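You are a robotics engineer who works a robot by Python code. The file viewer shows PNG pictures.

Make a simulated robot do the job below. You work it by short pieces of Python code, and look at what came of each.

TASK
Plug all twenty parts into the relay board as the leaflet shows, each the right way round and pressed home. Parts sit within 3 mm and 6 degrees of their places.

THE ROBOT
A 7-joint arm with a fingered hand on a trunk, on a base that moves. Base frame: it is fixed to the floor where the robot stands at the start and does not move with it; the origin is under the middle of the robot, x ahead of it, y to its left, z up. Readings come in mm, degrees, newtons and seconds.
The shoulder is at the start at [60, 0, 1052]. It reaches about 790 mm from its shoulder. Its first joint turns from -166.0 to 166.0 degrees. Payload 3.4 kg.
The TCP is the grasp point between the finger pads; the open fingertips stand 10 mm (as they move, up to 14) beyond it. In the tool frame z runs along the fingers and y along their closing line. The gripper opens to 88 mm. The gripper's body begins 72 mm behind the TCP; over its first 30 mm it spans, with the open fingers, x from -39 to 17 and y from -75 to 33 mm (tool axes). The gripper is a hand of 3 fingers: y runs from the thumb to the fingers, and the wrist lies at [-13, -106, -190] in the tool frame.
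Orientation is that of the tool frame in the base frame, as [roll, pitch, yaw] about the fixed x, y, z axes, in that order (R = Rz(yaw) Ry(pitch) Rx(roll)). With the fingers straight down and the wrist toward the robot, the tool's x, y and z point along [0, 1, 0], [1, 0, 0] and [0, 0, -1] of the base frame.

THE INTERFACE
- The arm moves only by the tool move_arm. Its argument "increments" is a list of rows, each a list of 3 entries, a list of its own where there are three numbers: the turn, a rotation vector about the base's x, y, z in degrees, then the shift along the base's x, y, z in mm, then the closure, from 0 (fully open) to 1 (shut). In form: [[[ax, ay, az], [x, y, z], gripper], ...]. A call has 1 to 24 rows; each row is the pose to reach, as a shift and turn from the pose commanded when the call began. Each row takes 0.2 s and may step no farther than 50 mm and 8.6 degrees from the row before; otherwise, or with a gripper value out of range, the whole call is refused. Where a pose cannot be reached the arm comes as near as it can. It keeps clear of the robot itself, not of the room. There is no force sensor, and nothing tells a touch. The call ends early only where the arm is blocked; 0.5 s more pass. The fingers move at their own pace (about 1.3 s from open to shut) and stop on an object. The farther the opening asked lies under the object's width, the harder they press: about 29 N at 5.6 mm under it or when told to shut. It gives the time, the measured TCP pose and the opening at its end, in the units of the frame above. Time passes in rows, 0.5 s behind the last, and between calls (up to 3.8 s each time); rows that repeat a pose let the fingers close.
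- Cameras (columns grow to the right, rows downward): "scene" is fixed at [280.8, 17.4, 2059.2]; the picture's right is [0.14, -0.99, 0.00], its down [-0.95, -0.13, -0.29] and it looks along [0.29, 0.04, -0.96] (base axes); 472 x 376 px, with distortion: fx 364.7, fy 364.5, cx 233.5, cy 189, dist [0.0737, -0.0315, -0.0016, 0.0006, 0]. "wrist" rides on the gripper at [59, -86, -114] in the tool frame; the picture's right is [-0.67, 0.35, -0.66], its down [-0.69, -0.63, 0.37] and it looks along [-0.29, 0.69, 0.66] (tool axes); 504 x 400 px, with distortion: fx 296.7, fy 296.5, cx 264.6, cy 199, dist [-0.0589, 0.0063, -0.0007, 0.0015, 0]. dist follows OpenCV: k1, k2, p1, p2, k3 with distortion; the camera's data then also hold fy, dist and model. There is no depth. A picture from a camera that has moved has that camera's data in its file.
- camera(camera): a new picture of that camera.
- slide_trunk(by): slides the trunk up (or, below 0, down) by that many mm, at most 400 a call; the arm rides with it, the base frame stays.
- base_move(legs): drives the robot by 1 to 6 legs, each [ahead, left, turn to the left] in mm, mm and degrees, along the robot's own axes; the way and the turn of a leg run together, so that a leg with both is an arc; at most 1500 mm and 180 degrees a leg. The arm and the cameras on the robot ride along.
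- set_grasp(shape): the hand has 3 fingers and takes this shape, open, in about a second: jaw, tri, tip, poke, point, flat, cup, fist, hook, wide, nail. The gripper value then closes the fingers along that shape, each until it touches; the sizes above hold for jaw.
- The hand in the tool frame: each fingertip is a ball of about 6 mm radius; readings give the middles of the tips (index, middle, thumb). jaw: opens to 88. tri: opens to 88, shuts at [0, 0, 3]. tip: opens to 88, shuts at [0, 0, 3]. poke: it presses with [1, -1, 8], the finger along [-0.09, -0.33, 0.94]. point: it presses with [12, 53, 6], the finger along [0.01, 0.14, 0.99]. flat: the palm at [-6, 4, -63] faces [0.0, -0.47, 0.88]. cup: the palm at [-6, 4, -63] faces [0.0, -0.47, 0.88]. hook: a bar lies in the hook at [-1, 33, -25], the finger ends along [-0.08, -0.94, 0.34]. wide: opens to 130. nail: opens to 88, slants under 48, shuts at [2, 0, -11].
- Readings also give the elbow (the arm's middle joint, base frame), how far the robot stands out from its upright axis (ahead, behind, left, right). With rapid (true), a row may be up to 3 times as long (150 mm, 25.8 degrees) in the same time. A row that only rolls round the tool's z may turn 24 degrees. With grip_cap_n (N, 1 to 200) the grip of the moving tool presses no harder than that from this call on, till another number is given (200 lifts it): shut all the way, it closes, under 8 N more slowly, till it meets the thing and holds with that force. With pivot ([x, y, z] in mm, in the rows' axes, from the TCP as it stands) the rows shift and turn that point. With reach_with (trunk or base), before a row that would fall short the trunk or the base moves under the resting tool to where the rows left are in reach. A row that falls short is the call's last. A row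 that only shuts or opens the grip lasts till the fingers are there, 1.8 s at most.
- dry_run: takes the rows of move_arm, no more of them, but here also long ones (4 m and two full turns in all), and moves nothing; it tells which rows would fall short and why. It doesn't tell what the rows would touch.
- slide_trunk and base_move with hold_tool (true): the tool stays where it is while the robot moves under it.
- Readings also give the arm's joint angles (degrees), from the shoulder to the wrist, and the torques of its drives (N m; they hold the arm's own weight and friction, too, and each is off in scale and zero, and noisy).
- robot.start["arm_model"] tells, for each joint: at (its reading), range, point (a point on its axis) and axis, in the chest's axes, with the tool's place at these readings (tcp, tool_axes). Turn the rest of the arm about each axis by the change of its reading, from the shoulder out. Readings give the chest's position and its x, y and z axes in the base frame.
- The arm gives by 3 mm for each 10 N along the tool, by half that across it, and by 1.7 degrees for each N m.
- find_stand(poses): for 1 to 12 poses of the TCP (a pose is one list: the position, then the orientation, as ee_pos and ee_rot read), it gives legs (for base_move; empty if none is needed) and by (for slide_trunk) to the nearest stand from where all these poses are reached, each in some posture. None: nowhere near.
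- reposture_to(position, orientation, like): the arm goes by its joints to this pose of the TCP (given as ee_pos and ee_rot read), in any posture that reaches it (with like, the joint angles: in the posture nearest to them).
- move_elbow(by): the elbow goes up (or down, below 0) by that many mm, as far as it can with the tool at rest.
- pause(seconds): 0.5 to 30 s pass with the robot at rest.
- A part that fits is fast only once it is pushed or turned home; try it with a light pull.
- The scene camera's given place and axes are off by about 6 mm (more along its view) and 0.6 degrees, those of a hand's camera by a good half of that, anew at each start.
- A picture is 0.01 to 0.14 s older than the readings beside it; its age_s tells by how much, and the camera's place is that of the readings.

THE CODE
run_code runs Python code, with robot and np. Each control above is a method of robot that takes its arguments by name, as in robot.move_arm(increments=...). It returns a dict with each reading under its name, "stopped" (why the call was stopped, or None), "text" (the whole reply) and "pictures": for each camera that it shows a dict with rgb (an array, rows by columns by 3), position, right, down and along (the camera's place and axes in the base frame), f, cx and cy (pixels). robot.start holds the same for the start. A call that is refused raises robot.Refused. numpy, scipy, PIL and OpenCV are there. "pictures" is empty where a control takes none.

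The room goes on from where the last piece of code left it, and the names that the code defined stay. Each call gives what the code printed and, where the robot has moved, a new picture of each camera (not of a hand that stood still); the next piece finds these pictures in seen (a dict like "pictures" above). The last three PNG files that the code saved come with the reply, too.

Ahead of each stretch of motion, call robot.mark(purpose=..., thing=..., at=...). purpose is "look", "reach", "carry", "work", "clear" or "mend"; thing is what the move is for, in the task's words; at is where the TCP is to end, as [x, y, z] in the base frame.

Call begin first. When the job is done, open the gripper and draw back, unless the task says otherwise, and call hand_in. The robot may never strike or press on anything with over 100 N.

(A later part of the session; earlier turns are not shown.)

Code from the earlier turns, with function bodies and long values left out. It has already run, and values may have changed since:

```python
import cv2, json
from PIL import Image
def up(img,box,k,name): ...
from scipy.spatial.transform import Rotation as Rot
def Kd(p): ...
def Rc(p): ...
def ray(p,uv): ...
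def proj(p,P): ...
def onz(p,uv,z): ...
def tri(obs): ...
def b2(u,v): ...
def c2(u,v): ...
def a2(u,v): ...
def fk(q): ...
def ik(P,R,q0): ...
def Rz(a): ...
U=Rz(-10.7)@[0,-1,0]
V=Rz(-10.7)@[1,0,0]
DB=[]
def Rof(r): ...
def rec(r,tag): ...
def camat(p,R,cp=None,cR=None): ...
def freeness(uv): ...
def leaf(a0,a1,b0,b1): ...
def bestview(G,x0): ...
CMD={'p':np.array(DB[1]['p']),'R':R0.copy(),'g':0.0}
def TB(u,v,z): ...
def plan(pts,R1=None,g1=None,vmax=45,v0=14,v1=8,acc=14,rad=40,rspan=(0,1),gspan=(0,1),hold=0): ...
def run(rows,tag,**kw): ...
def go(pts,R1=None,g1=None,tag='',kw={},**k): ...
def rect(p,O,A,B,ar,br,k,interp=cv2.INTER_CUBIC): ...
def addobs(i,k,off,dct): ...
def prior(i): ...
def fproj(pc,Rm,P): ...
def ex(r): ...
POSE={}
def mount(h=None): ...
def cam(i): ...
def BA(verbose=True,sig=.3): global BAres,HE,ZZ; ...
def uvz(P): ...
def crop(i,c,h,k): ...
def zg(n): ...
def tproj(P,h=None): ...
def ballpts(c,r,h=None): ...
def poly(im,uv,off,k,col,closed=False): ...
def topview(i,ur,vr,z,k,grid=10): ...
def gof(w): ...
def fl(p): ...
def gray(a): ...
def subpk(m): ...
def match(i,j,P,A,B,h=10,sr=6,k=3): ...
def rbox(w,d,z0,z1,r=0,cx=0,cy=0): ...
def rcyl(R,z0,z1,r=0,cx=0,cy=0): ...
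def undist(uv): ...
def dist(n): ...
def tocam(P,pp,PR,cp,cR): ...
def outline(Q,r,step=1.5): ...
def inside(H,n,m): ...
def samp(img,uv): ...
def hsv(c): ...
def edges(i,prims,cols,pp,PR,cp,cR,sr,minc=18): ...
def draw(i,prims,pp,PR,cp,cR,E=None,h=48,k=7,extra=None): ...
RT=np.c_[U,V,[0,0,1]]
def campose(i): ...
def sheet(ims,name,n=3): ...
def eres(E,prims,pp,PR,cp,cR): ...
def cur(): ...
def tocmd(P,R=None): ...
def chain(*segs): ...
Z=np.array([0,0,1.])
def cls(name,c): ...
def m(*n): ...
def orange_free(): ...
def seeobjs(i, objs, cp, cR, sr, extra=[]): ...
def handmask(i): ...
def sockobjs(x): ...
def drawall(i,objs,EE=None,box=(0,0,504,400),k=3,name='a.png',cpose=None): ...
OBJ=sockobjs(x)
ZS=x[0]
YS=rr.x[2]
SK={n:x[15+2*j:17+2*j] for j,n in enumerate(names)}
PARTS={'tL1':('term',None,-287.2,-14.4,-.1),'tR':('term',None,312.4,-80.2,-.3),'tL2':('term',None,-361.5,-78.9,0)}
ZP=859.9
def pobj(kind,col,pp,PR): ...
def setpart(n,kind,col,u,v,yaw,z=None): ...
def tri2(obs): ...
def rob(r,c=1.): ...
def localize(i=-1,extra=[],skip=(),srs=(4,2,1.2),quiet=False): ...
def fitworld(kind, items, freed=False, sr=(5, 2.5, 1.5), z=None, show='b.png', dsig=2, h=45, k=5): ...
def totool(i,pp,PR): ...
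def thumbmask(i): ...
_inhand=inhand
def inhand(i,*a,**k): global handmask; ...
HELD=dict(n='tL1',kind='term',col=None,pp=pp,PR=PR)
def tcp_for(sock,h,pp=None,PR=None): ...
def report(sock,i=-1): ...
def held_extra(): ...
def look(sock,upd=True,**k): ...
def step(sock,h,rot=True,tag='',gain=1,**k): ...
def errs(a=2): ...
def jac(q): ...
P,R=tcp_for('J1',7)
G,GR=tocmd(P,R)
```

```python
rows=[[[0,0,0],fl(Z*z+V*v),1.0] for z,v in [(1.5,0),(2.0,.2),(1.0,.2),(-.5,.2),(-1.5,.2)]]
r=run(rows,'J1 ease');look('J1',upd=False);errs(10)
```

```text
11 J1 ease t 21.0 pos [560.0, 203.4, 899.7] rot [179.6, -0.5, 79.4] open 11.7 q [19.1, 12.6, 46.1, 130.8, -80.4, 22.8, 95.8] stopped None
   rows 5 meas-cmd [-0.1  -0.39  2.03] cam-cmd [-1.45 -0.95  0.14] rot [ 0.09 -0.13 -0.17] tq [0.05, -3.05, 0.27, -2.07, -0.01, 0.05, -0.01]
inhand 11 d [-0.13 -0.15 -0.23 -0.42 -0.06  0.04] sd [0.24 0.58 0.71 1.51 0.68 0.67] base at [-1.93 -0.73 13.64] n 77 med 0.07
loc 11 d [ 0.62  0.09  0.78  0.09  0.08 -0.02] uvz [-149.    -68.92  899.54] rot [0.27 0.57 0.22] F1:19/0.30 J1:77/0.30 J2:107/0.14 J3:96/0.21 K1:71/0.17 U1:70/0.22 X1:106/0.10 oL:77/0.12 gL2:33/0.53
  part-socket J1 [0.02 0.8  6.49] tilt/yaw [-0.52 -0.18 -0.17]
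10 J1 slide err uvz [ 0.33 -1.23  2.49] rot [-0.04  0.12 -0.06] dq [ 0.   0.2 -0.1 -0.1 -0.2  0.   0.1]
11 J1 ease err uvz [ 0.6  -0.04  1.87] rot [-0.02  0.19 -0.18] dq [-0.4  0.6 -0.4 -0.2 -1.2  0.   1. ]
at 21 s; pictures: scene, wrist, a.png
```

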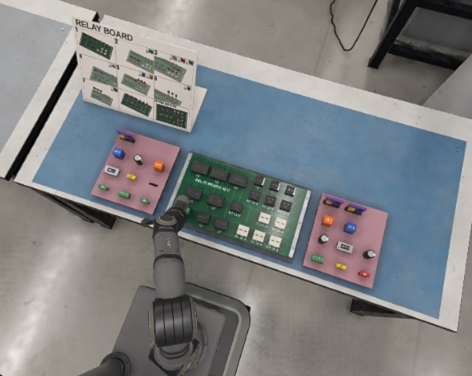

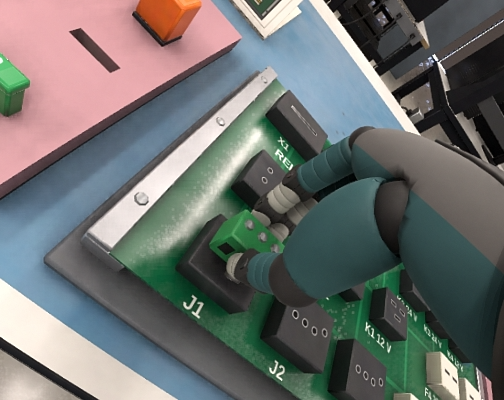

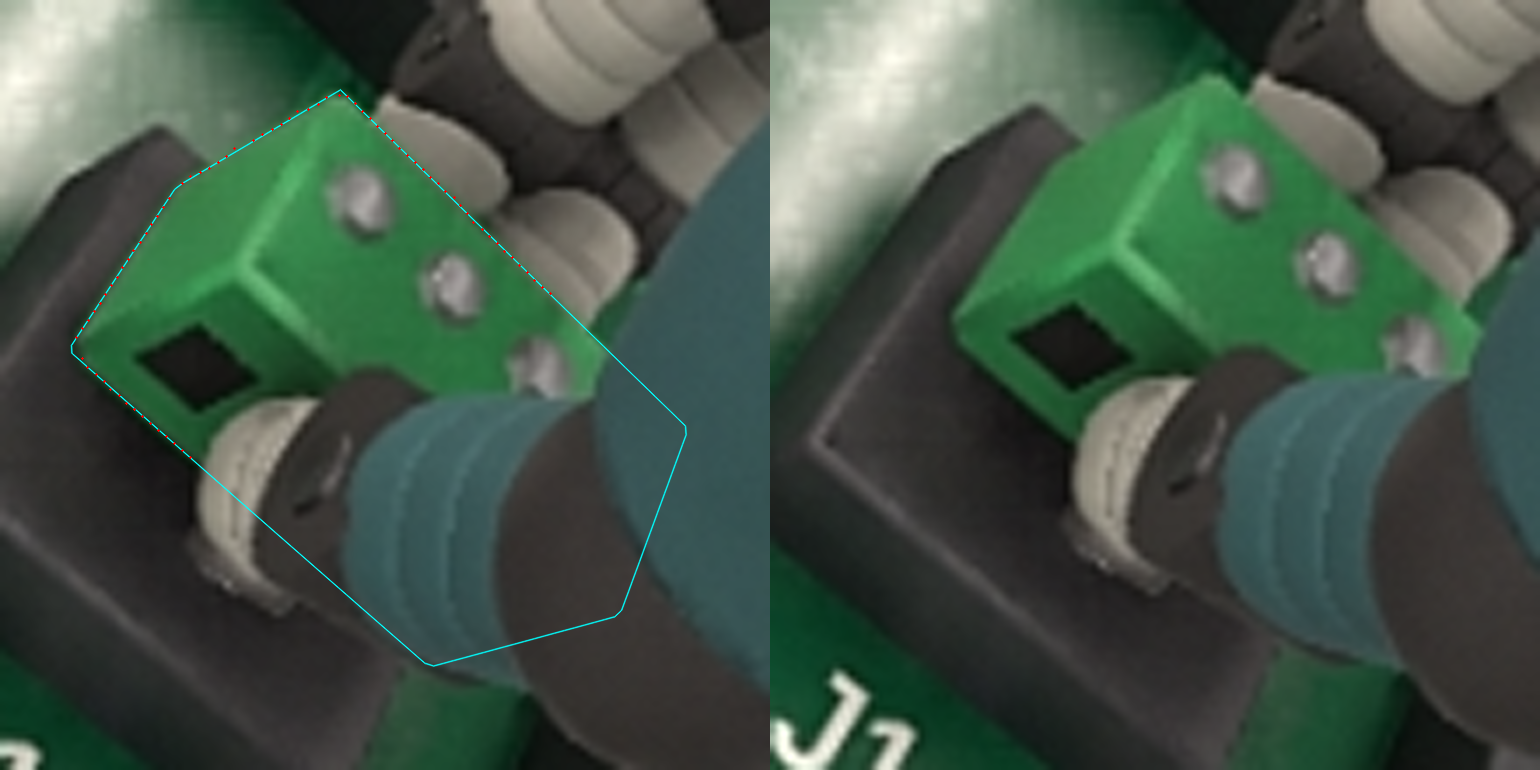

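```python
robot.mark(purpose='work',thing='press terminal block home in J1',at=fl(cur()[0]-Z*6.6))
rows=[[[0,0,0],fl(Z*z+V*v),1.0] for z,v in [(-2,-.2),(-4,-.4),(-6,-.4),(-8,-.4)]]
r=run(rows,'J1 press');look('J1',upd=True);errs(11)
```

```text
12 J1 press t 22.3 pos [561.3, 203.4, 895.0] rot [179.4, -0.5, 79.4] open 12.0 q [18.1, 13.8, 45.2, 131.0, -84.2, 23.2, 99.2] stopped None
   rows 4 meas-cmd [ 1.6  -0.49  5.33] cam-cmd [ 0.09 -0.92  3.04] rot [ 0.06 -0.32 -0.17] tq [0.25, -1.26, -0.34, 0.07, 0.24, 0.2, -0.02]
inhand 12 d [ 0.03 -0.14 -0.66  0.11 -2.27 -0.35] sd [0.27 0.62 0.76 1.62 0.67 0.73] base at [-2.19 -0.81 13.13] n 71 med 0.09
loc 12 d [-0.43  0.48  0.22  0.09  0.16 -0.05] uvz [-149.48  -68.84  894.07] rot [0.44 0.58 0.29] F1:18/0.17 J1:79/0.23 J2:108/0.14 J3:97/0.20 K1:49/0.12 U1:69/0.21 U2:9/0.17 X1:104/0.09 oL:73/0.14 gL2:37/0.47
  part-socket J1 [-0.05  0.78  1.76] tilt/yaw [-0.45 -2.45  0.22]
11 J1 ease err uvz [ 0.6  -0.04  1.87] rot [-0.02  0.19 -0.18] dq [-0.4  0.6 -0.4 -0.2 -1.2  0.   1. ]
12 J1 press err uvz [0.15 0.45 4.4 ] rot [ 0.15  0.19 -0.11] dq [-1.   1.2 -0.9  0.2 -3.8  0.4  3.4]
at 22 s; pictures: scene, wrist, a.png
```

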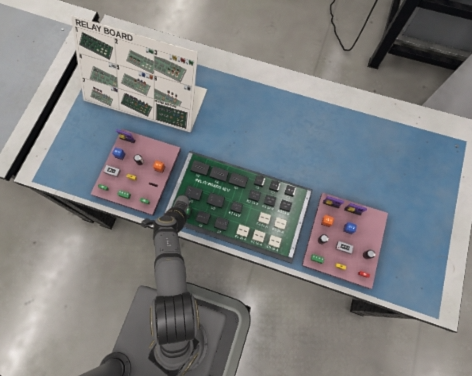

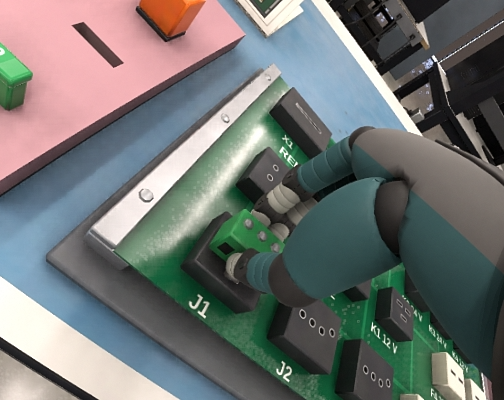

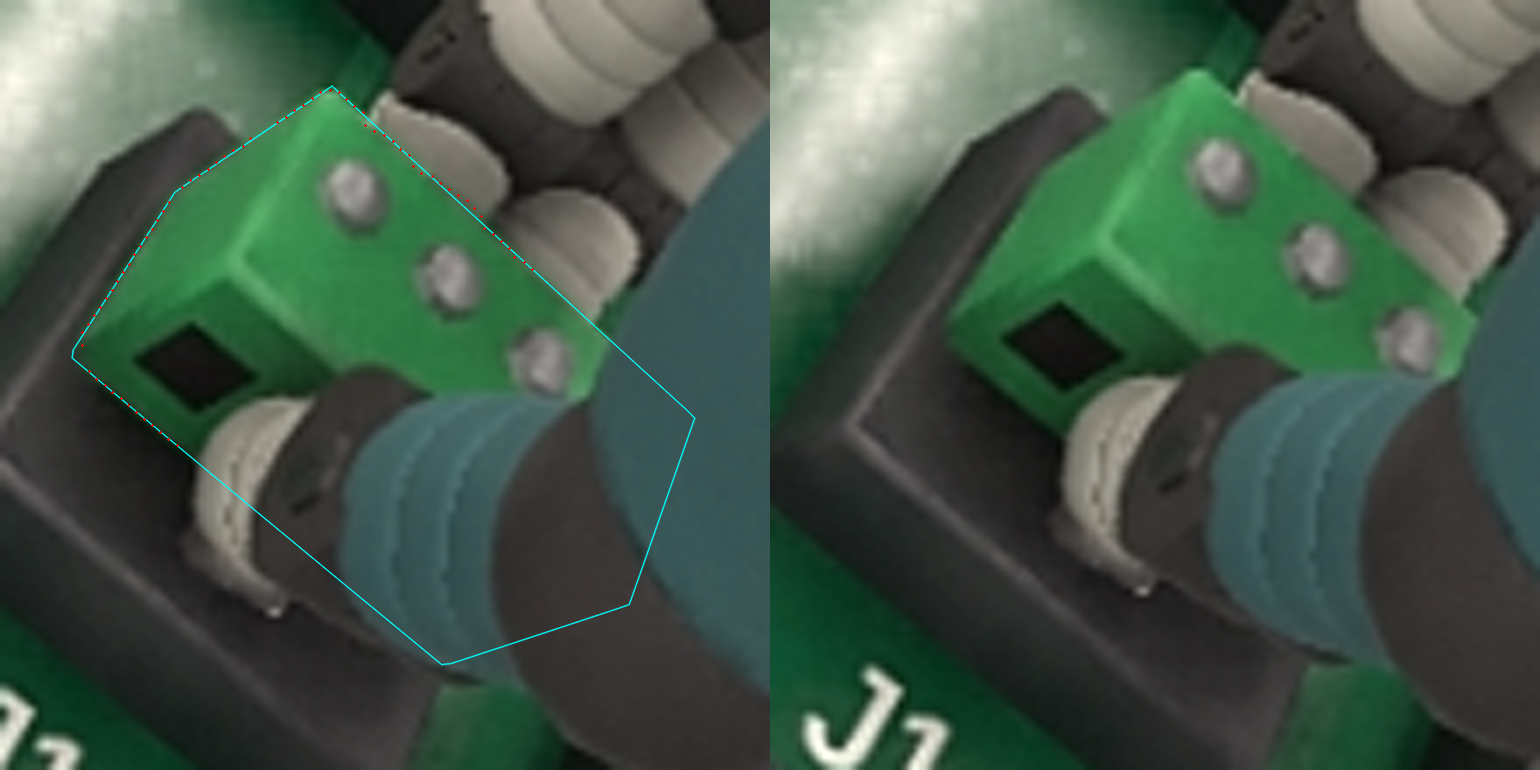

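```python
rows=[[[0,0,0],fl(Z*z+U*u),1.0] for z,u in [(-1.7,.2),(-3.4,.4)]]
r=run(rows,'J1 press2');look('J1',upd=True);errs(12);print(r['fingertips'])
```

```text
13 J1 press2 t 23.0 pos [559.4, 203.2, 891.4] rot [179.4, -0.6, 79.5] open 12.1 q [17.8, 14.3, 44.7, 131.1, -85.9, 23.1, 100.7] stopped None
   rows 2 meas-cmd [-0.2  -0.29  5.13] cam-cmd [ 0.62 -0.88  5.08] rot [ 0.16 -0.34 -0.08] tq [0.25, 0.33, -0.55, 1.85, 0.45, 0.07, -0.1]
inhand 13 d [ 0.12 -0.11 -0.59 -0.64  2.4   0.36] sd [0.25 0.57 0.71 1.54 0.66 0.72] base at [-1.64 -0.81 12.63] n 72 med 0.08
loc 13 d [ 0.2  -0.09  0.38  0.08  0.1  -0.09] uvz [-148.63  -68.79  891.75] rot [0.51 0.66 0.34] F1:17/0.22 J1:65/0.22 J2:105/0.09 J3:102/0.25 K1:46/0.10 U1:66/0.19 X1:105/0.09 oL:67/0.16 gL2:36/0.43
  part-socket J1 [ 0.24  0.84 -0.07] tilt/yaw [ 0.24  0.05 -0.08]
12 J1 press err uvz [0.15 0.45 4.4 ] rot [ 0.15  0.19 -0.11] dq [-1.   1.2 -0.9  0.2 -3.8  0.4  3.4]
13 J1 press2 err uvz [0.59 0.53 5.48] rot [ 0.21  0.28 -0.07] dq [-0.3  0.5 -0.5  0.1 -1.7 -0.1  1.5]
[[4.6, 12.0, 3.4], [-7.7, 12.7, 1.6], [1.5, -12.4, 2.3]]
at 23 s; pictures: scene, wrist, a.png
```

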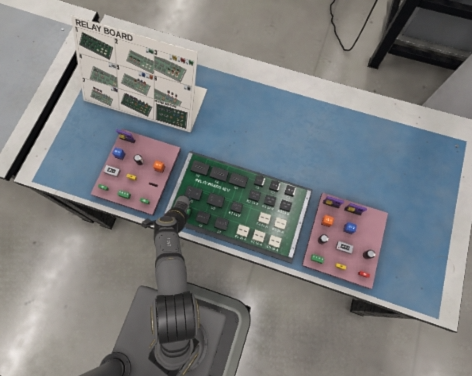

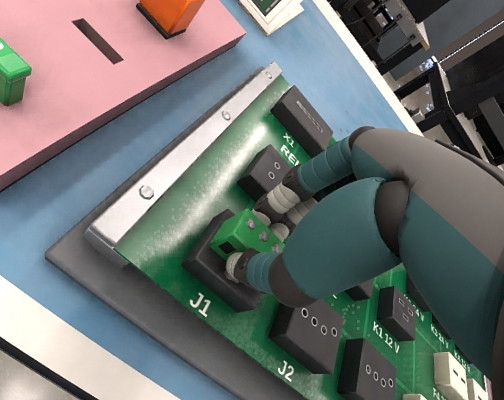

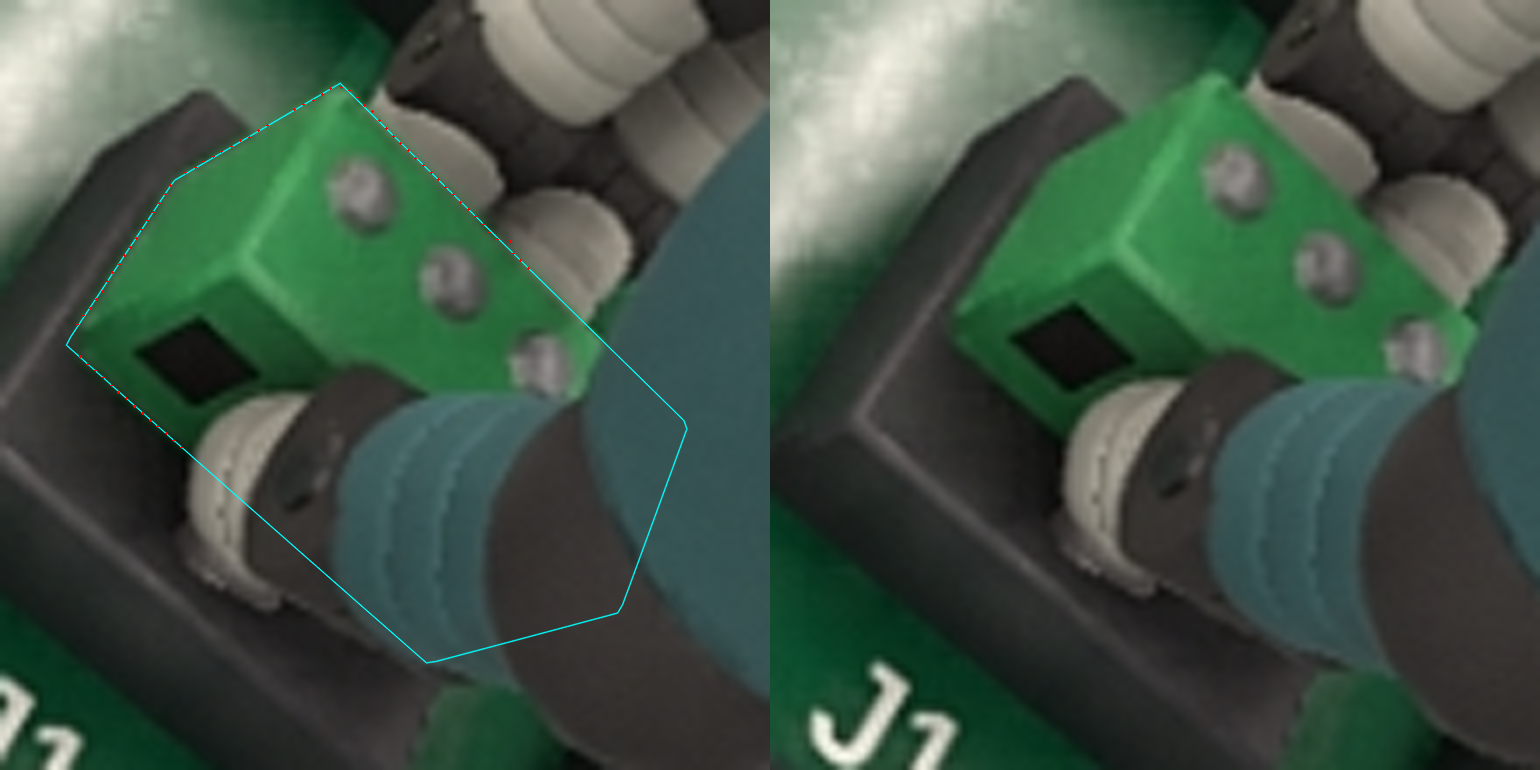

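```python
def release_rows(w,unload):
    return [([CMD['p']+Z*unload],None,None,dict(vmax=8,v0=8,v1=8)),(None,None,gof(w),{})]
def placed(sock):
    n=HELD['n'];setpart(n,HELD['kind'],HELD['col'],*SK[sock],YS,z=ZS);DONE[sock]=n
DONE={}
placed('J1')
OFF=RT@np.array([.6,.5,-.5])   # usual (reached - commanded)
def grasp_pose(n,hz,gx=-1.7,gy=0):
    kind,col,u,v,yaw=PARTS[n];R=RT@Rz(YS)@np.diag([-1,1,-1.]);return TB(u,v,ZP+hz)-R@[gx,gy,0],R
setpart('tL2','term',None,-362,-79.2,0)
P,R=grasp_pose('tL2',14.5)
robot.mark(purpose='clear',thing='terminal block in J1',at=fl(cur()[0]+Z*5))
run(chain(*release_rows(34,4.5)),'release J1')
robot.mark(purpose='reach',thing='terminal block for J2',at=fl(P))
G=P-OFF;c=CMD['p']
rows=chain(([c+Z*35,G+Z*52,G],R,None,dict(v0=10,acc=12,v1=3,rad=[20,30],hold=1)),(None,None,1.0,{}))
print(robot.dry_run(increments=rows)['text'])
r=run(rows,'grip tL2');print(r['fingertips'])
def after_grip(n,show='a.png'):
    kind,col=PARTS[n][:2];i=len(DB)-1;localize(i,skip=[n]);H=totool(i,*OBJ[n][2:]);print('H0',H[0])
    pp,PR,im=inhand(i,kind,col,*H,sp=(1,1,.3),sa=(1.5,1,1.5),show=show);HELD.update(n=n,kind=kind,col=col,pp=pp,PR=PR,H0=H);OBJ.pop(n)
after_grip('tL2');errs(13)
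```

```text
14 release J1 t 24.4 pos [558.7, 201.3, 890.0] rot [179.7, -0.5, 79.4] open 34.4 q [18.0, 14.0, 44.7, 131.4, -85.1, 23.0, 100.0] stopped None
   rows 2 meas-cmd [-0.9  -2.19 -0.77] cam-cmd [-0.2  -1.87 -1.77] rot [ 0.11 -0.03 -0.17] tq [0.23, -4.97, 0.91, -4.03, -0.13, 0.09, 0.0]
every row is in reach
fingertips at the last pose, as now bent (base frame): [[613.0, 416.0, 872.0], [611.0, 402.0, 872.0], [567.0, 420.0, 873.0]]
15 grip tL2 t 28.6 pos [588.6, 415.6, 874.0] rot [179.8, -0.1, 79.2] open 10.3 q [-17.8, 44.6, 45.3, 96.8, -83.1, 55.4, 104.5] stopped None
   rows 12 meas-cmd [-0.72 -1.16 -0.9 ] cam-cmd [-0.89 -1.18 -1.1 ] rot [ 0.06 -0.22 -0.08] tq [-0.5, -9.14, 3.49, -2.89, 0.05, 0.07, 0.0]
[[5.8, 12.3, 2.8], [-10.6, 12.0, 3.8], [-0.2, -12.0, 2.7]]
loc 15 d [ 1.25 -0.07  0.17 -0.09  0.19  0.19] uvz [-363.17  -79.03  874.07] rot [-0.02 -0.06  0.26] J1:11/0.17 cL:73/0.35 bL:116/0.25 yL:43/0.24 gL2:106/0.31
H0 [-1.15 -0.17 14.17]
inhand 15 d [-0.52 -0.8   0.14 -1.53 -0.24 -0.04] sd [0.12 0.24 0.27 0.8  0.52 0.61] base at [-1.72 -0.67 14.31] n 78 med 0.09
13 J1 press2 err uvz [0.59 0.53 5.48] rot [ 0.21  0.28 -0.07] dq [-0.3  0.5 -0.5  0.1 -1.7 -0.1  1.5]
15 grip tL2 err uvz [ 1.13  0.67 -0.83] rot [-0.02 -0.06  0.15] dq [-35.8  30.6   0.6 -34.6   2.   32.4   4.5]
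at 29 s; pictures: scene, wrist, a.png
```

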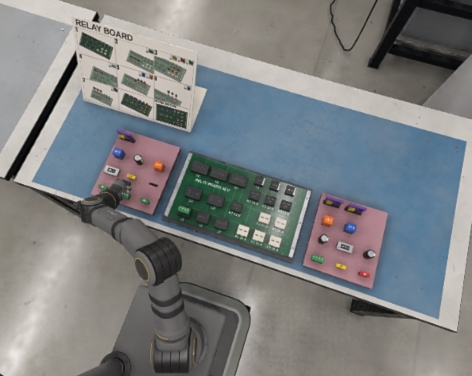

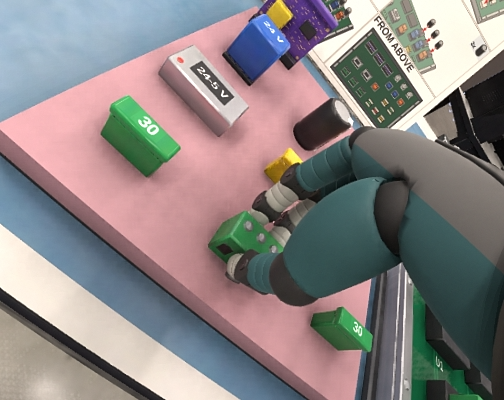

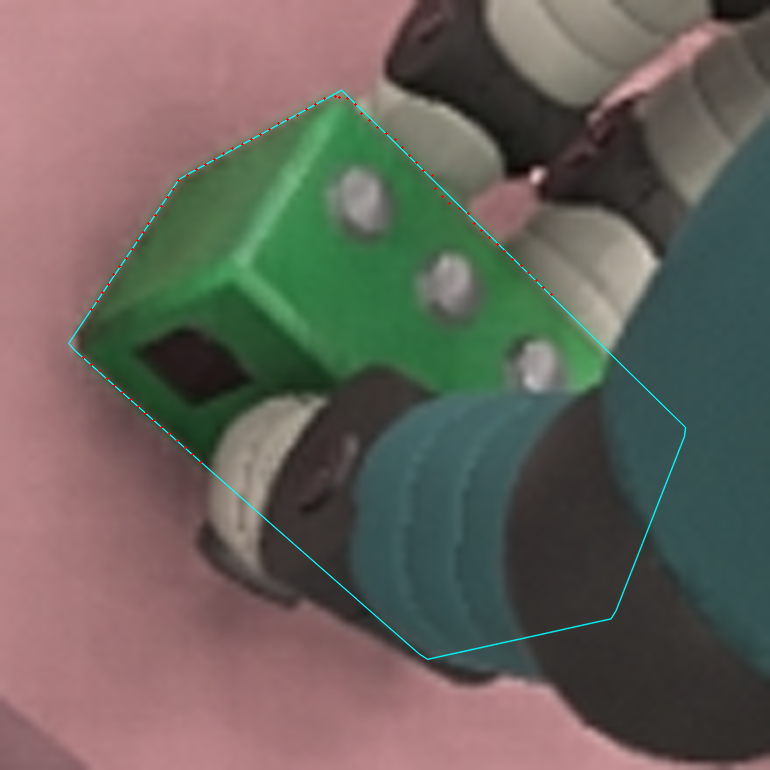

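```python
localize(14,skip=['tL1']);H=totool(14,*OBJ['tL1'][2:]);pp,PR,im=inhand(14,'term',None,*H,sp=(2,2,.2),sa=(.3,.3,2),show='c.png')
print(uvz(POSE[14][0]+POSE[14][1]@pp)-np.r_[SK['J1'],ZS])
fitworld('fuse',[('gL1','green',-437,-79.2,0,[15])],show=None)
fitworld('dc',[('dL',None,-437,-14.3,0,[5,6,15]),('dR',None,387.5,-15.3,0,[0,1,2])],True,show='b.png',h=55,k=4)
BIAS=np.array([0.1,.6,0])
def tcp_for(sock,h,pp=None,PR=None):
    pp=HELD['pp'] if pp is None else pp;PR=HELD['PR'] if PR is None else PR
    R=RT@Rz(YS)@PR.T;return TB(*(SK[sock]+BIAS[:2]),ZS+h)-R@pp,R
HELD['PR']=Rot.from_matrix([HELD['PR'],HELD['H0'][1]]).mean().as_matrix()
P,R=tcp_for('J2',14);G=P-RT@[.6,0,0]
robot.mark(purpose='carry',thing='terminal block to J2',at=fl(P-Z*14))
c=CMD['p'];top=np.array([0,0,945.]);xy=np.array([1,1,0.])
r=go([c*xy+top-Z*10,G*xy+top,G],R,tag='hover J2',v0=6,acc=10,v1=3,rad=[30,22],rspan=(.3,.8),hold=1)
look('J2');errs(15)
```

```text
loc 14 d [-0.11  0.57  0.9   0.08  0.09 -0.04] uvz [-147.65  -69.68  890.4 ] rot [0.14 0.55 0.26] F1:18/0.35 J1:50/0.37 J2:89/0.14 J3:99/0.24 K1:42/0.06 U1:67/0.20 X1:108/0.10 oL:63/0.12 gL2:38/0.45
inhand 14 d [-0.2   0.81  0.05 -0.06  0.    0.37] sd [0.08 0.16 0.18 0.28 0.27 0.49] base at [-0.58  0.15 11.29] n 86 med 0.09
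[ 0.19  0.82 -0.05]
fuse dims [28.19  7.38 30.35 10.4  23.39  4.27  1.09] z 859.9 gL1/15:157/0.30
   gL1 [-436.69  -79.31   -0.14]
dc dims [49.56 25.46 14.8  -0.01] z 859.94 dL/5:76/0.21 dL/6:93/0.32 dL/15:171/0.18 dR/0:62/0.14 dR/1:60/0.11 dR/2:34/0.07
   dL [-436.64  -14.29    0.04]
   dR [386.92 -15.81   0.05]
16 hover J2 t 31.7 pos [547.0, 137.7, 908.2] rot [-179.4, -0.1, 79.5] open 9.8 q [31.6, 5.4, 45.4, 134.8, -63.5, 12.3, 71.8] stopped None
   rows 13 meas-cmd [-1.02 -2.19  0.74] cam-cmd [-2.51 -1.85 -0.24] rot [ 0.   -0.19  0.11] tq [0.56, -4.69, 0.58, -3.94, 0.03, -0.22, 0.0]
inhand 16 d [-0.11 -0.76  0.24  0.48 -1.02 -1.55] sd [0.26 0.61 0.77 1.45 0.67 0.7 ] base at [-2.05 -1.48 14.51] n 75 med 0.14
loc 16 d [ 0.84  1.37 -0.17 -0.03  0.02 -0.01] uvz [-83.77 -69.67 907.54] rot [-0.66 -0.01  0.4 ] F1:42/0.13 F2:16/0.12 F4:62/0.27 F5:9/0.14 J1:102/0.39 J2:53/0.16 J3:104/0.24 K3:9/0.39 U1:175/0.29 U2:43/0.34 X1:136/0.17 X2:94/0.15 tL1:87/0.25
  part-socket J2 [ 0.67 -0.96 13.88] tilt/yaw [-0.34 -1.08  1.74]
15 grip tL2 err uvz [ 1.13  0.67 -0.83] rot [-0.02 -0.06  0.15] dq [-35.8  30.6   0.6 -34.6   2.   32.4   4.5]
16 hover J2 err uvz [ 0.81 -0.8   0.08] rot [ 0.13 -0.08  0.18] dq [ 49.4 -39.2   0.1  38.   19.6 -43.1 -32.7]
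at 32 s; pictures: scene, wrist, c.png, b.png, a.png
```

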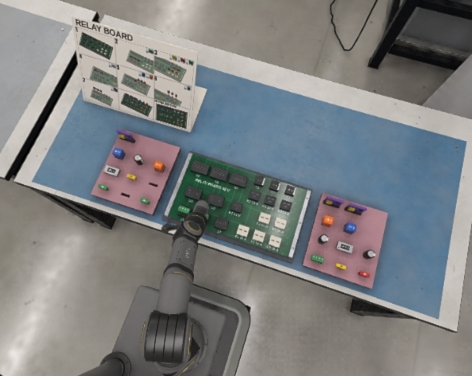

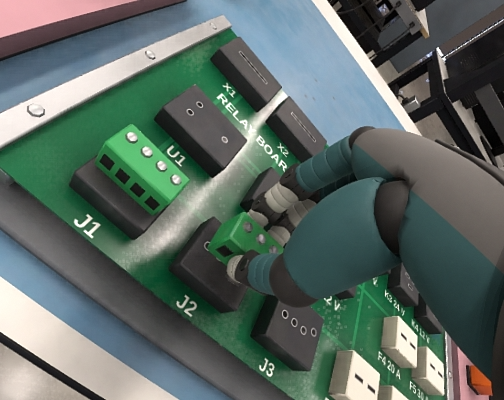

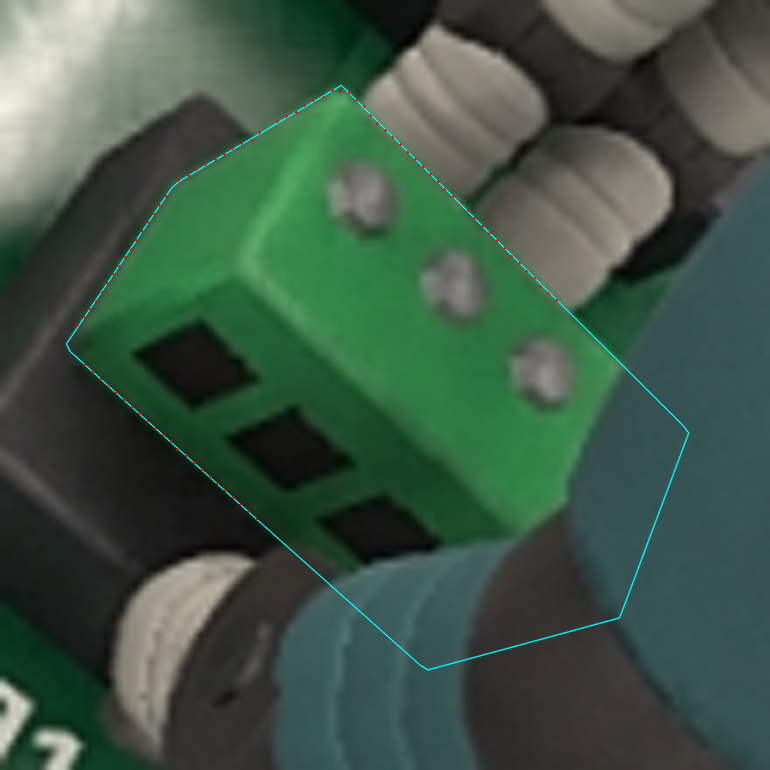

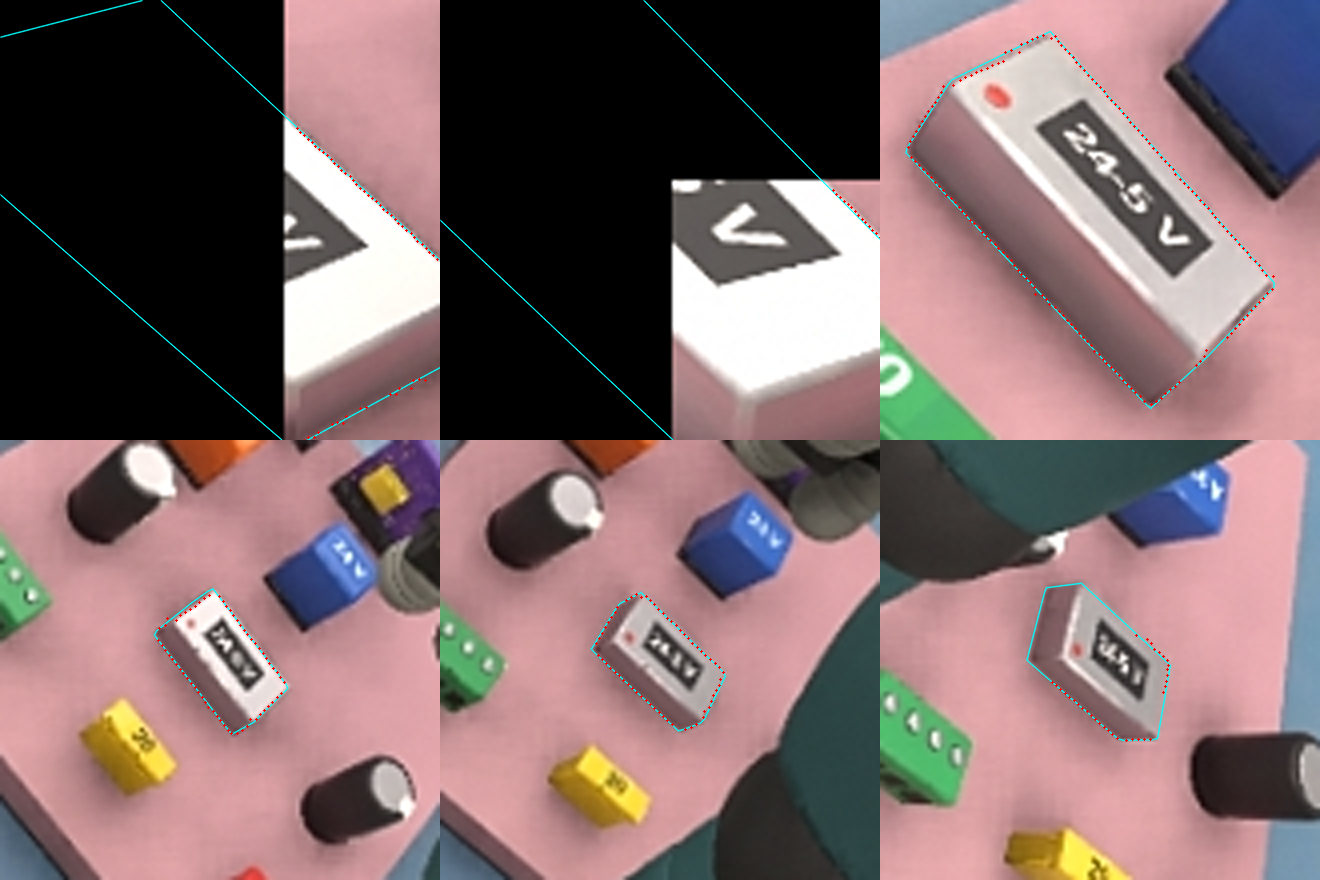

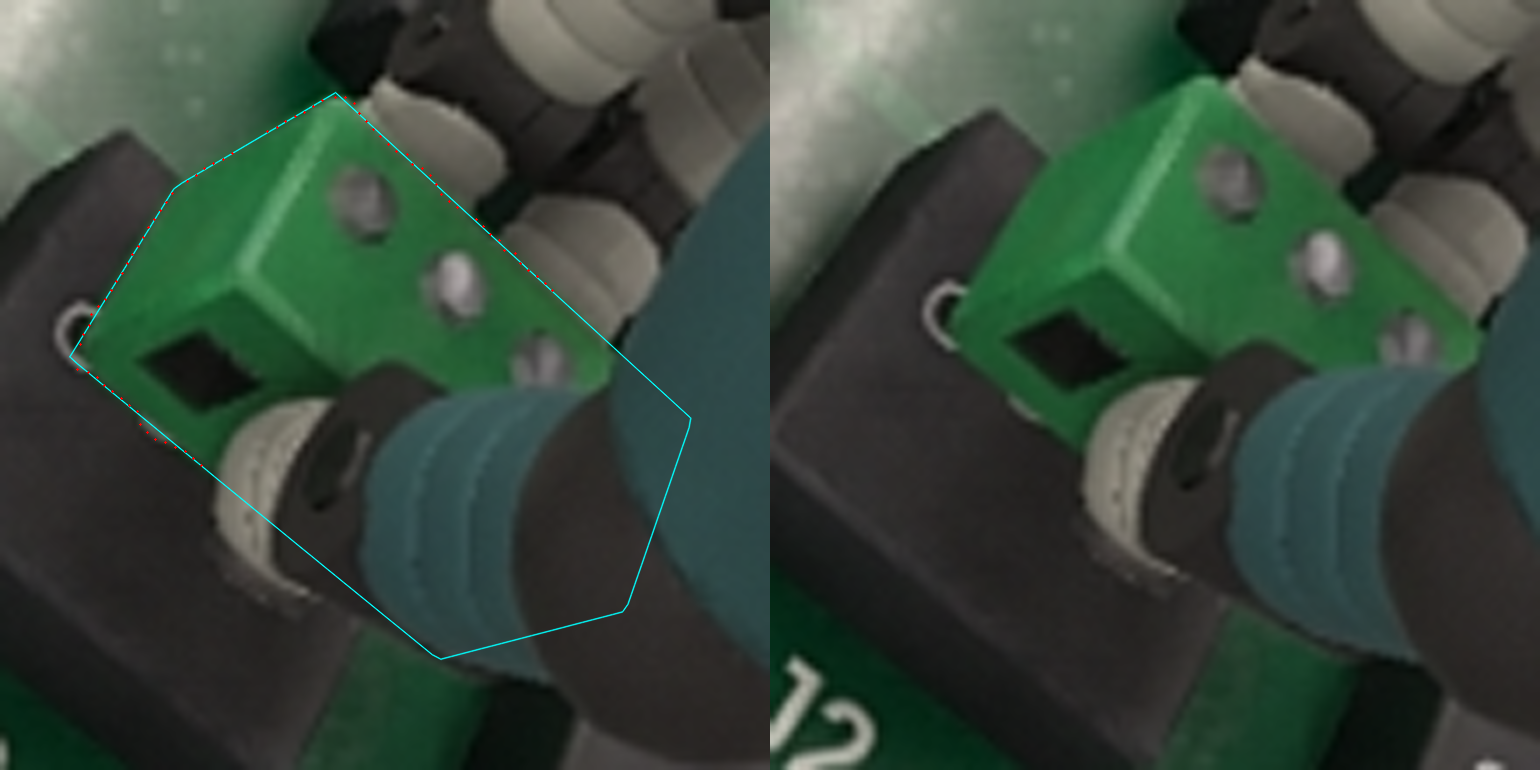

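```python
def seatfit(i,n,sock,sp=(2,2,2),sa=(2,2,2),show=None):
    i=i%len(DB);kind,col=PARTS[n][:2];H=totool(i,*OBJ[n][2:])
    pp,PR,im=_inhand(i,kind,col,*H,sp=sp,sa=sa,piv=H[0],show=show,quiet=True,srs=(3,1.5,1.2));p,R=POSE[i]
    e=uvz(p+R@pp)-np.r_[SK[sock],ZS];a=Rot.from_matrix((RT@Rz(YS)).T@R@PR).as_rotvec(degrees=True);print('seat',n,sock,e,a);return im
im=seatfit(16,'tL1','J1');seatfit(16,'tL1','J1',sp=(2,2,.05),sa=(.1,.1,2))
HOLES={'J':[(-13.5,0),(-4.5,0),(4.5,0),(13.5,4)],'U':[(-14,6),(-14,-6),(14,0)],'F':[(-8,0),(8,0)],'K':[(-7,5),(7,5),(0,-5)],'C':[(-5,0),(5,0)],'X':[(-17,0),(17,0)]}
def holeview(i,socks,z=1.0):
    out=[]
    for n in socks:
        c=SK[n];im=topview(i,(c[0]-30,c[0]+30),(c[1]-25,c[1]+25),ZS+z,8,0)
        for a,b in HOLES[n[0]]: cv2.drawMarker(im,(int((30+a)*8),int((25-b)*8)),(255,0,0),0,12)
        out.append(im)
    return out
sheet(holeview(16,['J3','U1','J2'])+holeview(7,['J2','J1','U1']),'b.png');Image.fromarray(im).save('c.png')
```

```text
seat tL1 J1 [ 0.2  -0.61  1.94] [2.8  0.83 0.41]
seat tL1 J1 [-0.08  0.23 -0.01] [ 0.02  0.01 -0.1 ]
at 32 s; pictures: b.png, c.png
```

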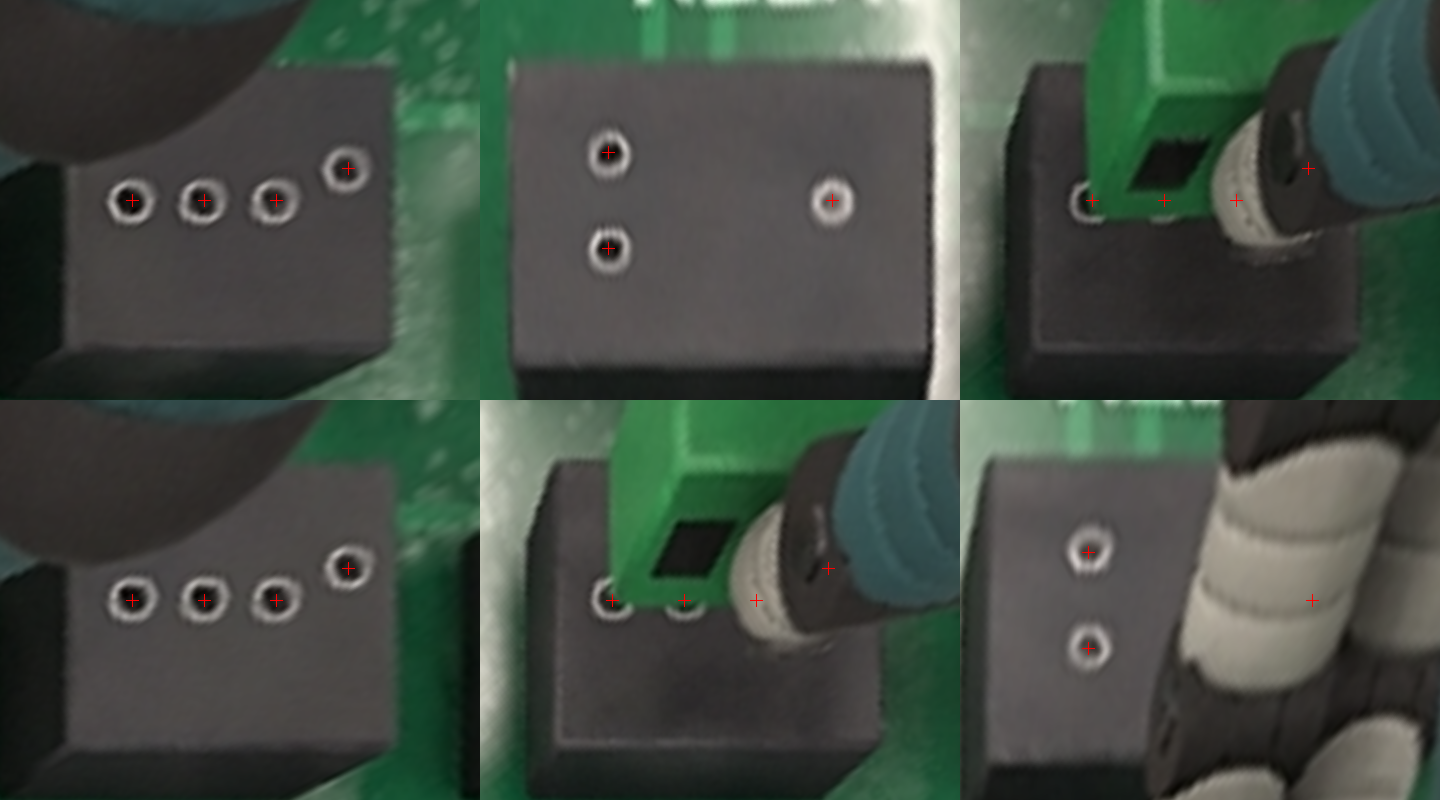

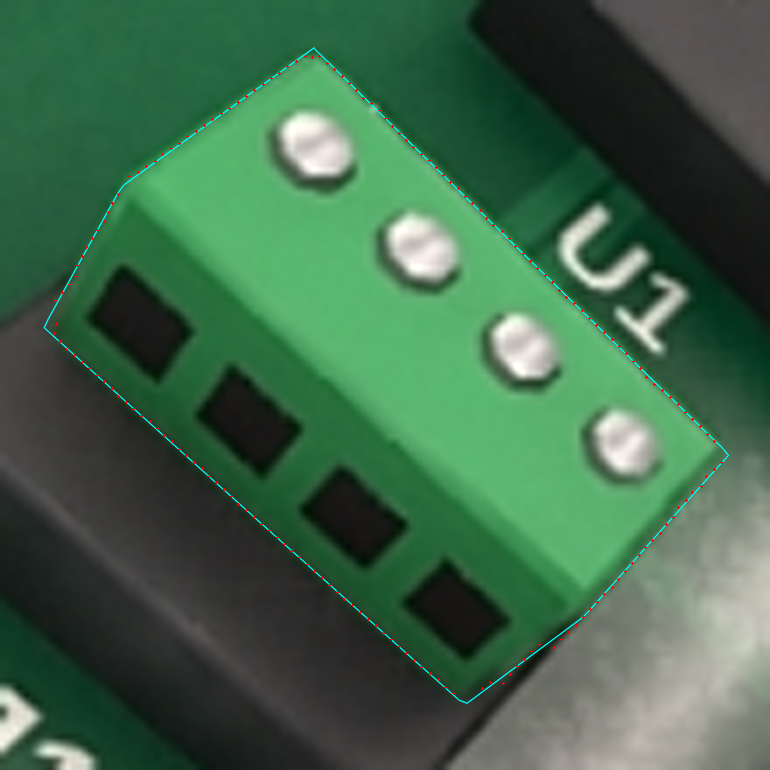

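```python
BIAS=np.array([.15,.55,0])
def align(sock,h,gain=.8,rot=True,n=2,tiltgain=.6):
    p,Rm=cur();B=p+Rm@HELD['pp'];e=TB(*(SK[sock]+BIAS[:2]),ZS+h)-B;e[:2]*=gain
    rv=Rot.from_matrix(RT@Rz(YS)@(Rm@HELD['PR']).T).as_rotvec(degrees=True)*[tiltgain,tiltgain,1]*rot
    arm=Rm@HELD['pp'];sh=e-(ex(rv)@arm-arm)
    return [[list(map(float,rv*min(1,(k+1)/(n-.5)))),list(map(float,sh*[min(1,(k+1)/(n-.5)),min(1,(k+1)/(n-.5)),(k+1)/n])),CMD['g']] for k in range(n)]
r=run(align('J2',10.7),'J2 align');look('J2',sp=(.7,.7,.3),sa=(1,1,1));errs(16)
```

```text
17 J2 align t 32.7 pos [547.6, 138.6, 906.0] rot [-179.6, -0.7, 77.7] open 9.8 q [29.3, 6.2, 43.5, 134.9, -70.0, 12.9, 80.1] stopped None
   rows 2 meas-cmd [-1.66 -1.26  1.69] cam-cmd [-0.46 -1.03 -0.21] rot [-0.06 -0.18  0.05] tq [-0.06, -4.67, 0.35, -3.99, -0.1, -0.09, 0.06]
inhand 17 d [-0.05  0.04  0.01 -0.03  0.08 -0.4 ] sd [0.11 0.22 0.26 0.68 0.49 0.54] base at [-2.1  -1.42 14.53] n 78 med 0.13
loc 17 d [ 0.26  0.6  -0.84 -0.04 -0.06  0.02] uvz [-84.09 -68.34 904.21] rot [-0.34  0.61 -1.36] F1:68/0.09 F2:27/0.05 F4:58/0.21 F5:9/0.25 J1:112/0.29 J2:59/0.26 J3:104/0.31 U1:179/0.24 U2:47/0.30 X1:141/0.14 X2:102/0.15 tL1:91/0.33
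  part-socket J2 [ 0.19  0.44 10.51] tilt/yaw [ 0.   -0.38  0.37]
16 hover J2 err uvz [ 0.81 -0.8   0.08] rot [ 0.13 -0.08  0.18] dq [ 49.4 -39.2   0.1  38.   19.6 -43.1 -32.7]
17 J2 align err uvz [ 0.69 -0.68 -0.1 ] rot [ 0.24 -0.11  0.15] dq [-2.3  0.8 -1.9  0.1 -6.5  0.6  8.3]
at 33 s; pictures: scene, wrist, a.png
```

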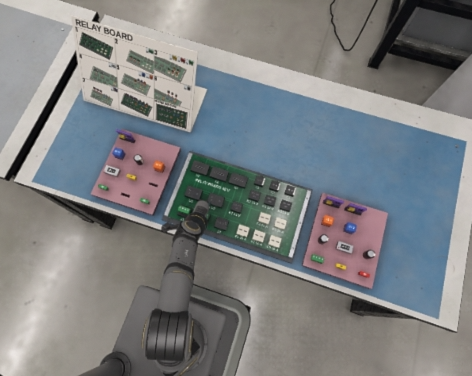

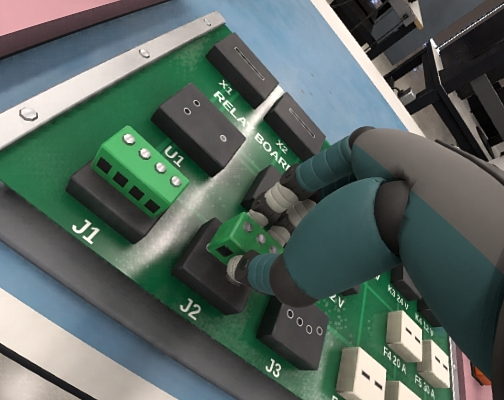

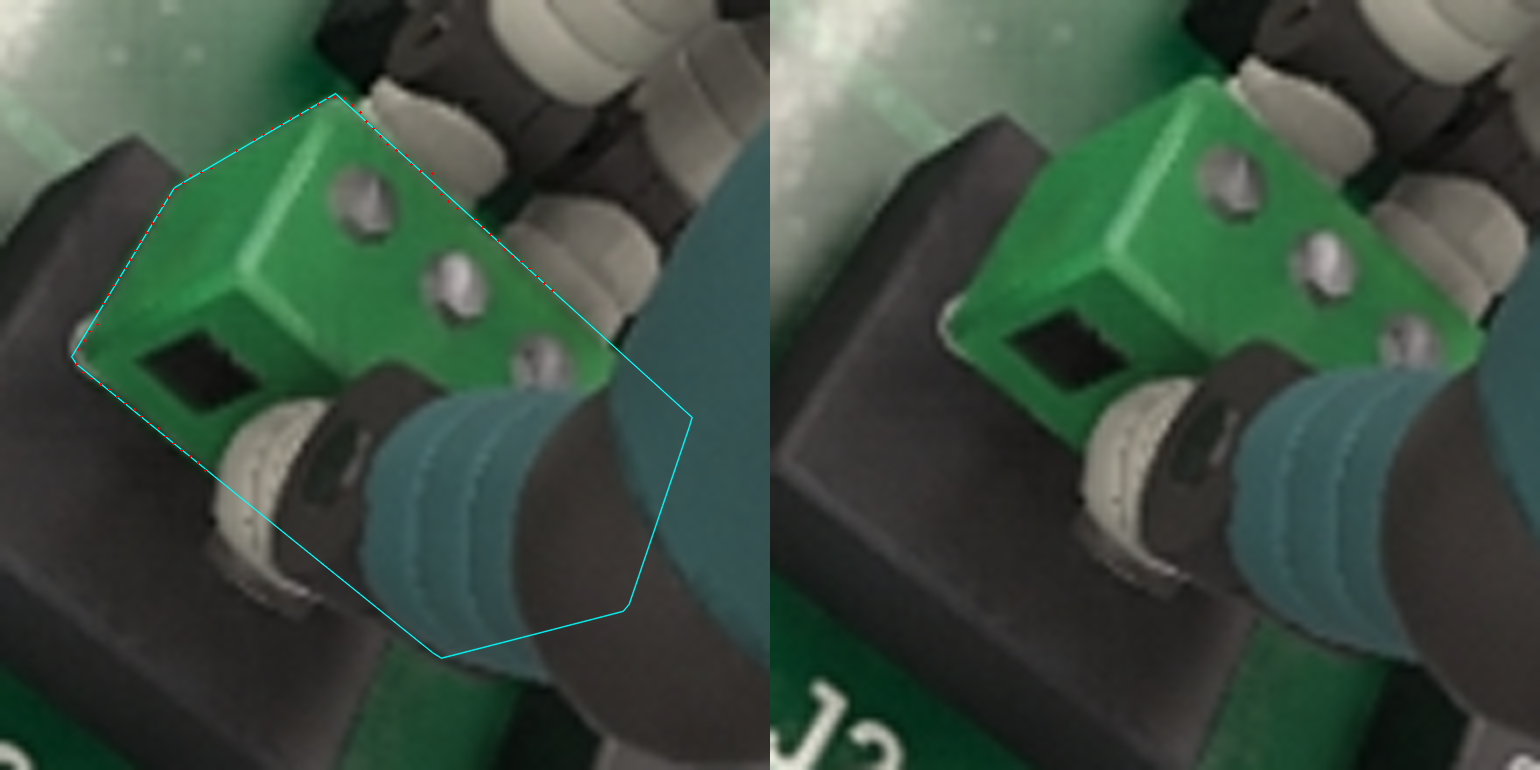

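```python
def down(d,per=3.,lat=np.zeros(3)):
    n=max(1,int(np.ceil(d/per)));return [[[0,0,0],list(map(float,-Z*d*(k+1)/n+lat*(k+1)/n)),CMD['g']] for k in range(n)]
def load():
    i=len(DB)-1;return RT.T@(POSE[i][0]-DB[i]['cp'])
robot.mark(purpose='work',thing='press terminal block home in J2',at=fl(cur()[0]-Z*10.5))
z0=load()[2]
r=run(down(6.5),'J2 enter');e,a=look('J2',sp=(.7,.7,.5),sa=(1,1,1));print('load',load())
if e[2]<7.8:
    r=run(down(e[2]+7.5-(load()[2]-z0)),'J2 press');e,a=look('J2',sp=(.7,.7,1),sa=(1,1.5,1));print('load',load(),r['fingertips'])
```

```text
18 J2 enter t 34.2 pos [549.0, 137.4, 899.3] rot [-179.8, -0.7, 77.8] open 9.7 q [27.8, 7.3, 41.9, 135.1, -76.3, 12.9, 86.0] stopped None
   rows 3 meas-cmd [-0.26 -2.46  1.49] cam-cmd [-0.83 -0.66  0.92] rot [-0.1  -0.37  0.14] tq [-0.53, -2.1, 0.35, -1.7, 0.06, 0.02, -0.01]
inhand 18 d [ 0.22 -0.02  0.02 -0.27  0.06  0.08] sd [0.13 0.29 0.36 0.72 0.52 0.54] base at [-1.87 -1.39 14.55] n 78 med 0.11
loc 18 d [ 0.01  0.83  0.35 -0.09 -0.06  0.09] uvz [-83.95 -68.05 899.36] rot [-0.16  0.64 -1.25] F1:70/0.11 F2:26/0.07 F4:52/0.27 J1:115/0.25 J2:57/0.28 J3:109/0.29 U1:182/0.25 U2:49/0.34 X1:142/0.16 X2:106/0.16 tL1:95/0.30
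  part-socket J2 [0.09 0.83 5.63] tilt/yaw [ 0.46 -0.3   0.39]
load [ 0.82 -0.39  1.55]
19 J2 press t 35.4 pos [549.0, 137.1, 892.0] rot [-179.9, -0.8, 77.7] open 9.6 q [25.8, 9.3, 40.1, 135.1, -85.3, 13.5, 94.6] stopped None
   rows 4 meas-cmd [-0.26 -2.76  5.67] cam-cmd [ 0.01 -1.44  5.69] rot [-0.02 -0.49  0.04] tq [0.15, 1.03, -0.53, 2.21, 0.22, 0.17, -0.12]
inhand 19 d [-0.21 -0.43 -1.35  0.75  0.34 -0.09] sd [0.17 0.38 0.47 0.79 0.66 0.6 ] base at [-2.01 -1.97 13.19] n 70 med 0.13
loc 19 d [ 0.17  1.29 -0.27 -0.13 -0.05  0.06] uvz [-83.99 -67.46 891.74] rot [ 0.03  0.66 -1.36] F1:42/0.11 F2:23/0.13 F4:44/0.38 J1:122/0.29 J2:44/0.27 J3:106/0.35 U1:185/0.28 U2:43/0.34 X1:143/0.21 X2:106/0.18 tL1:100/0.35
  part-socket J2 [ 0.19  0.86 -0.64] tilt/yaw [-0.09  0.07  0.38]
load [0.79 0.19 5.41] [[4.6, 9.8, 2.7], [-9.5, 10.7, 3.2], [0.1, -13.4, 1.6]]
at 35 s; pictures: scene, wrist, a.png
```

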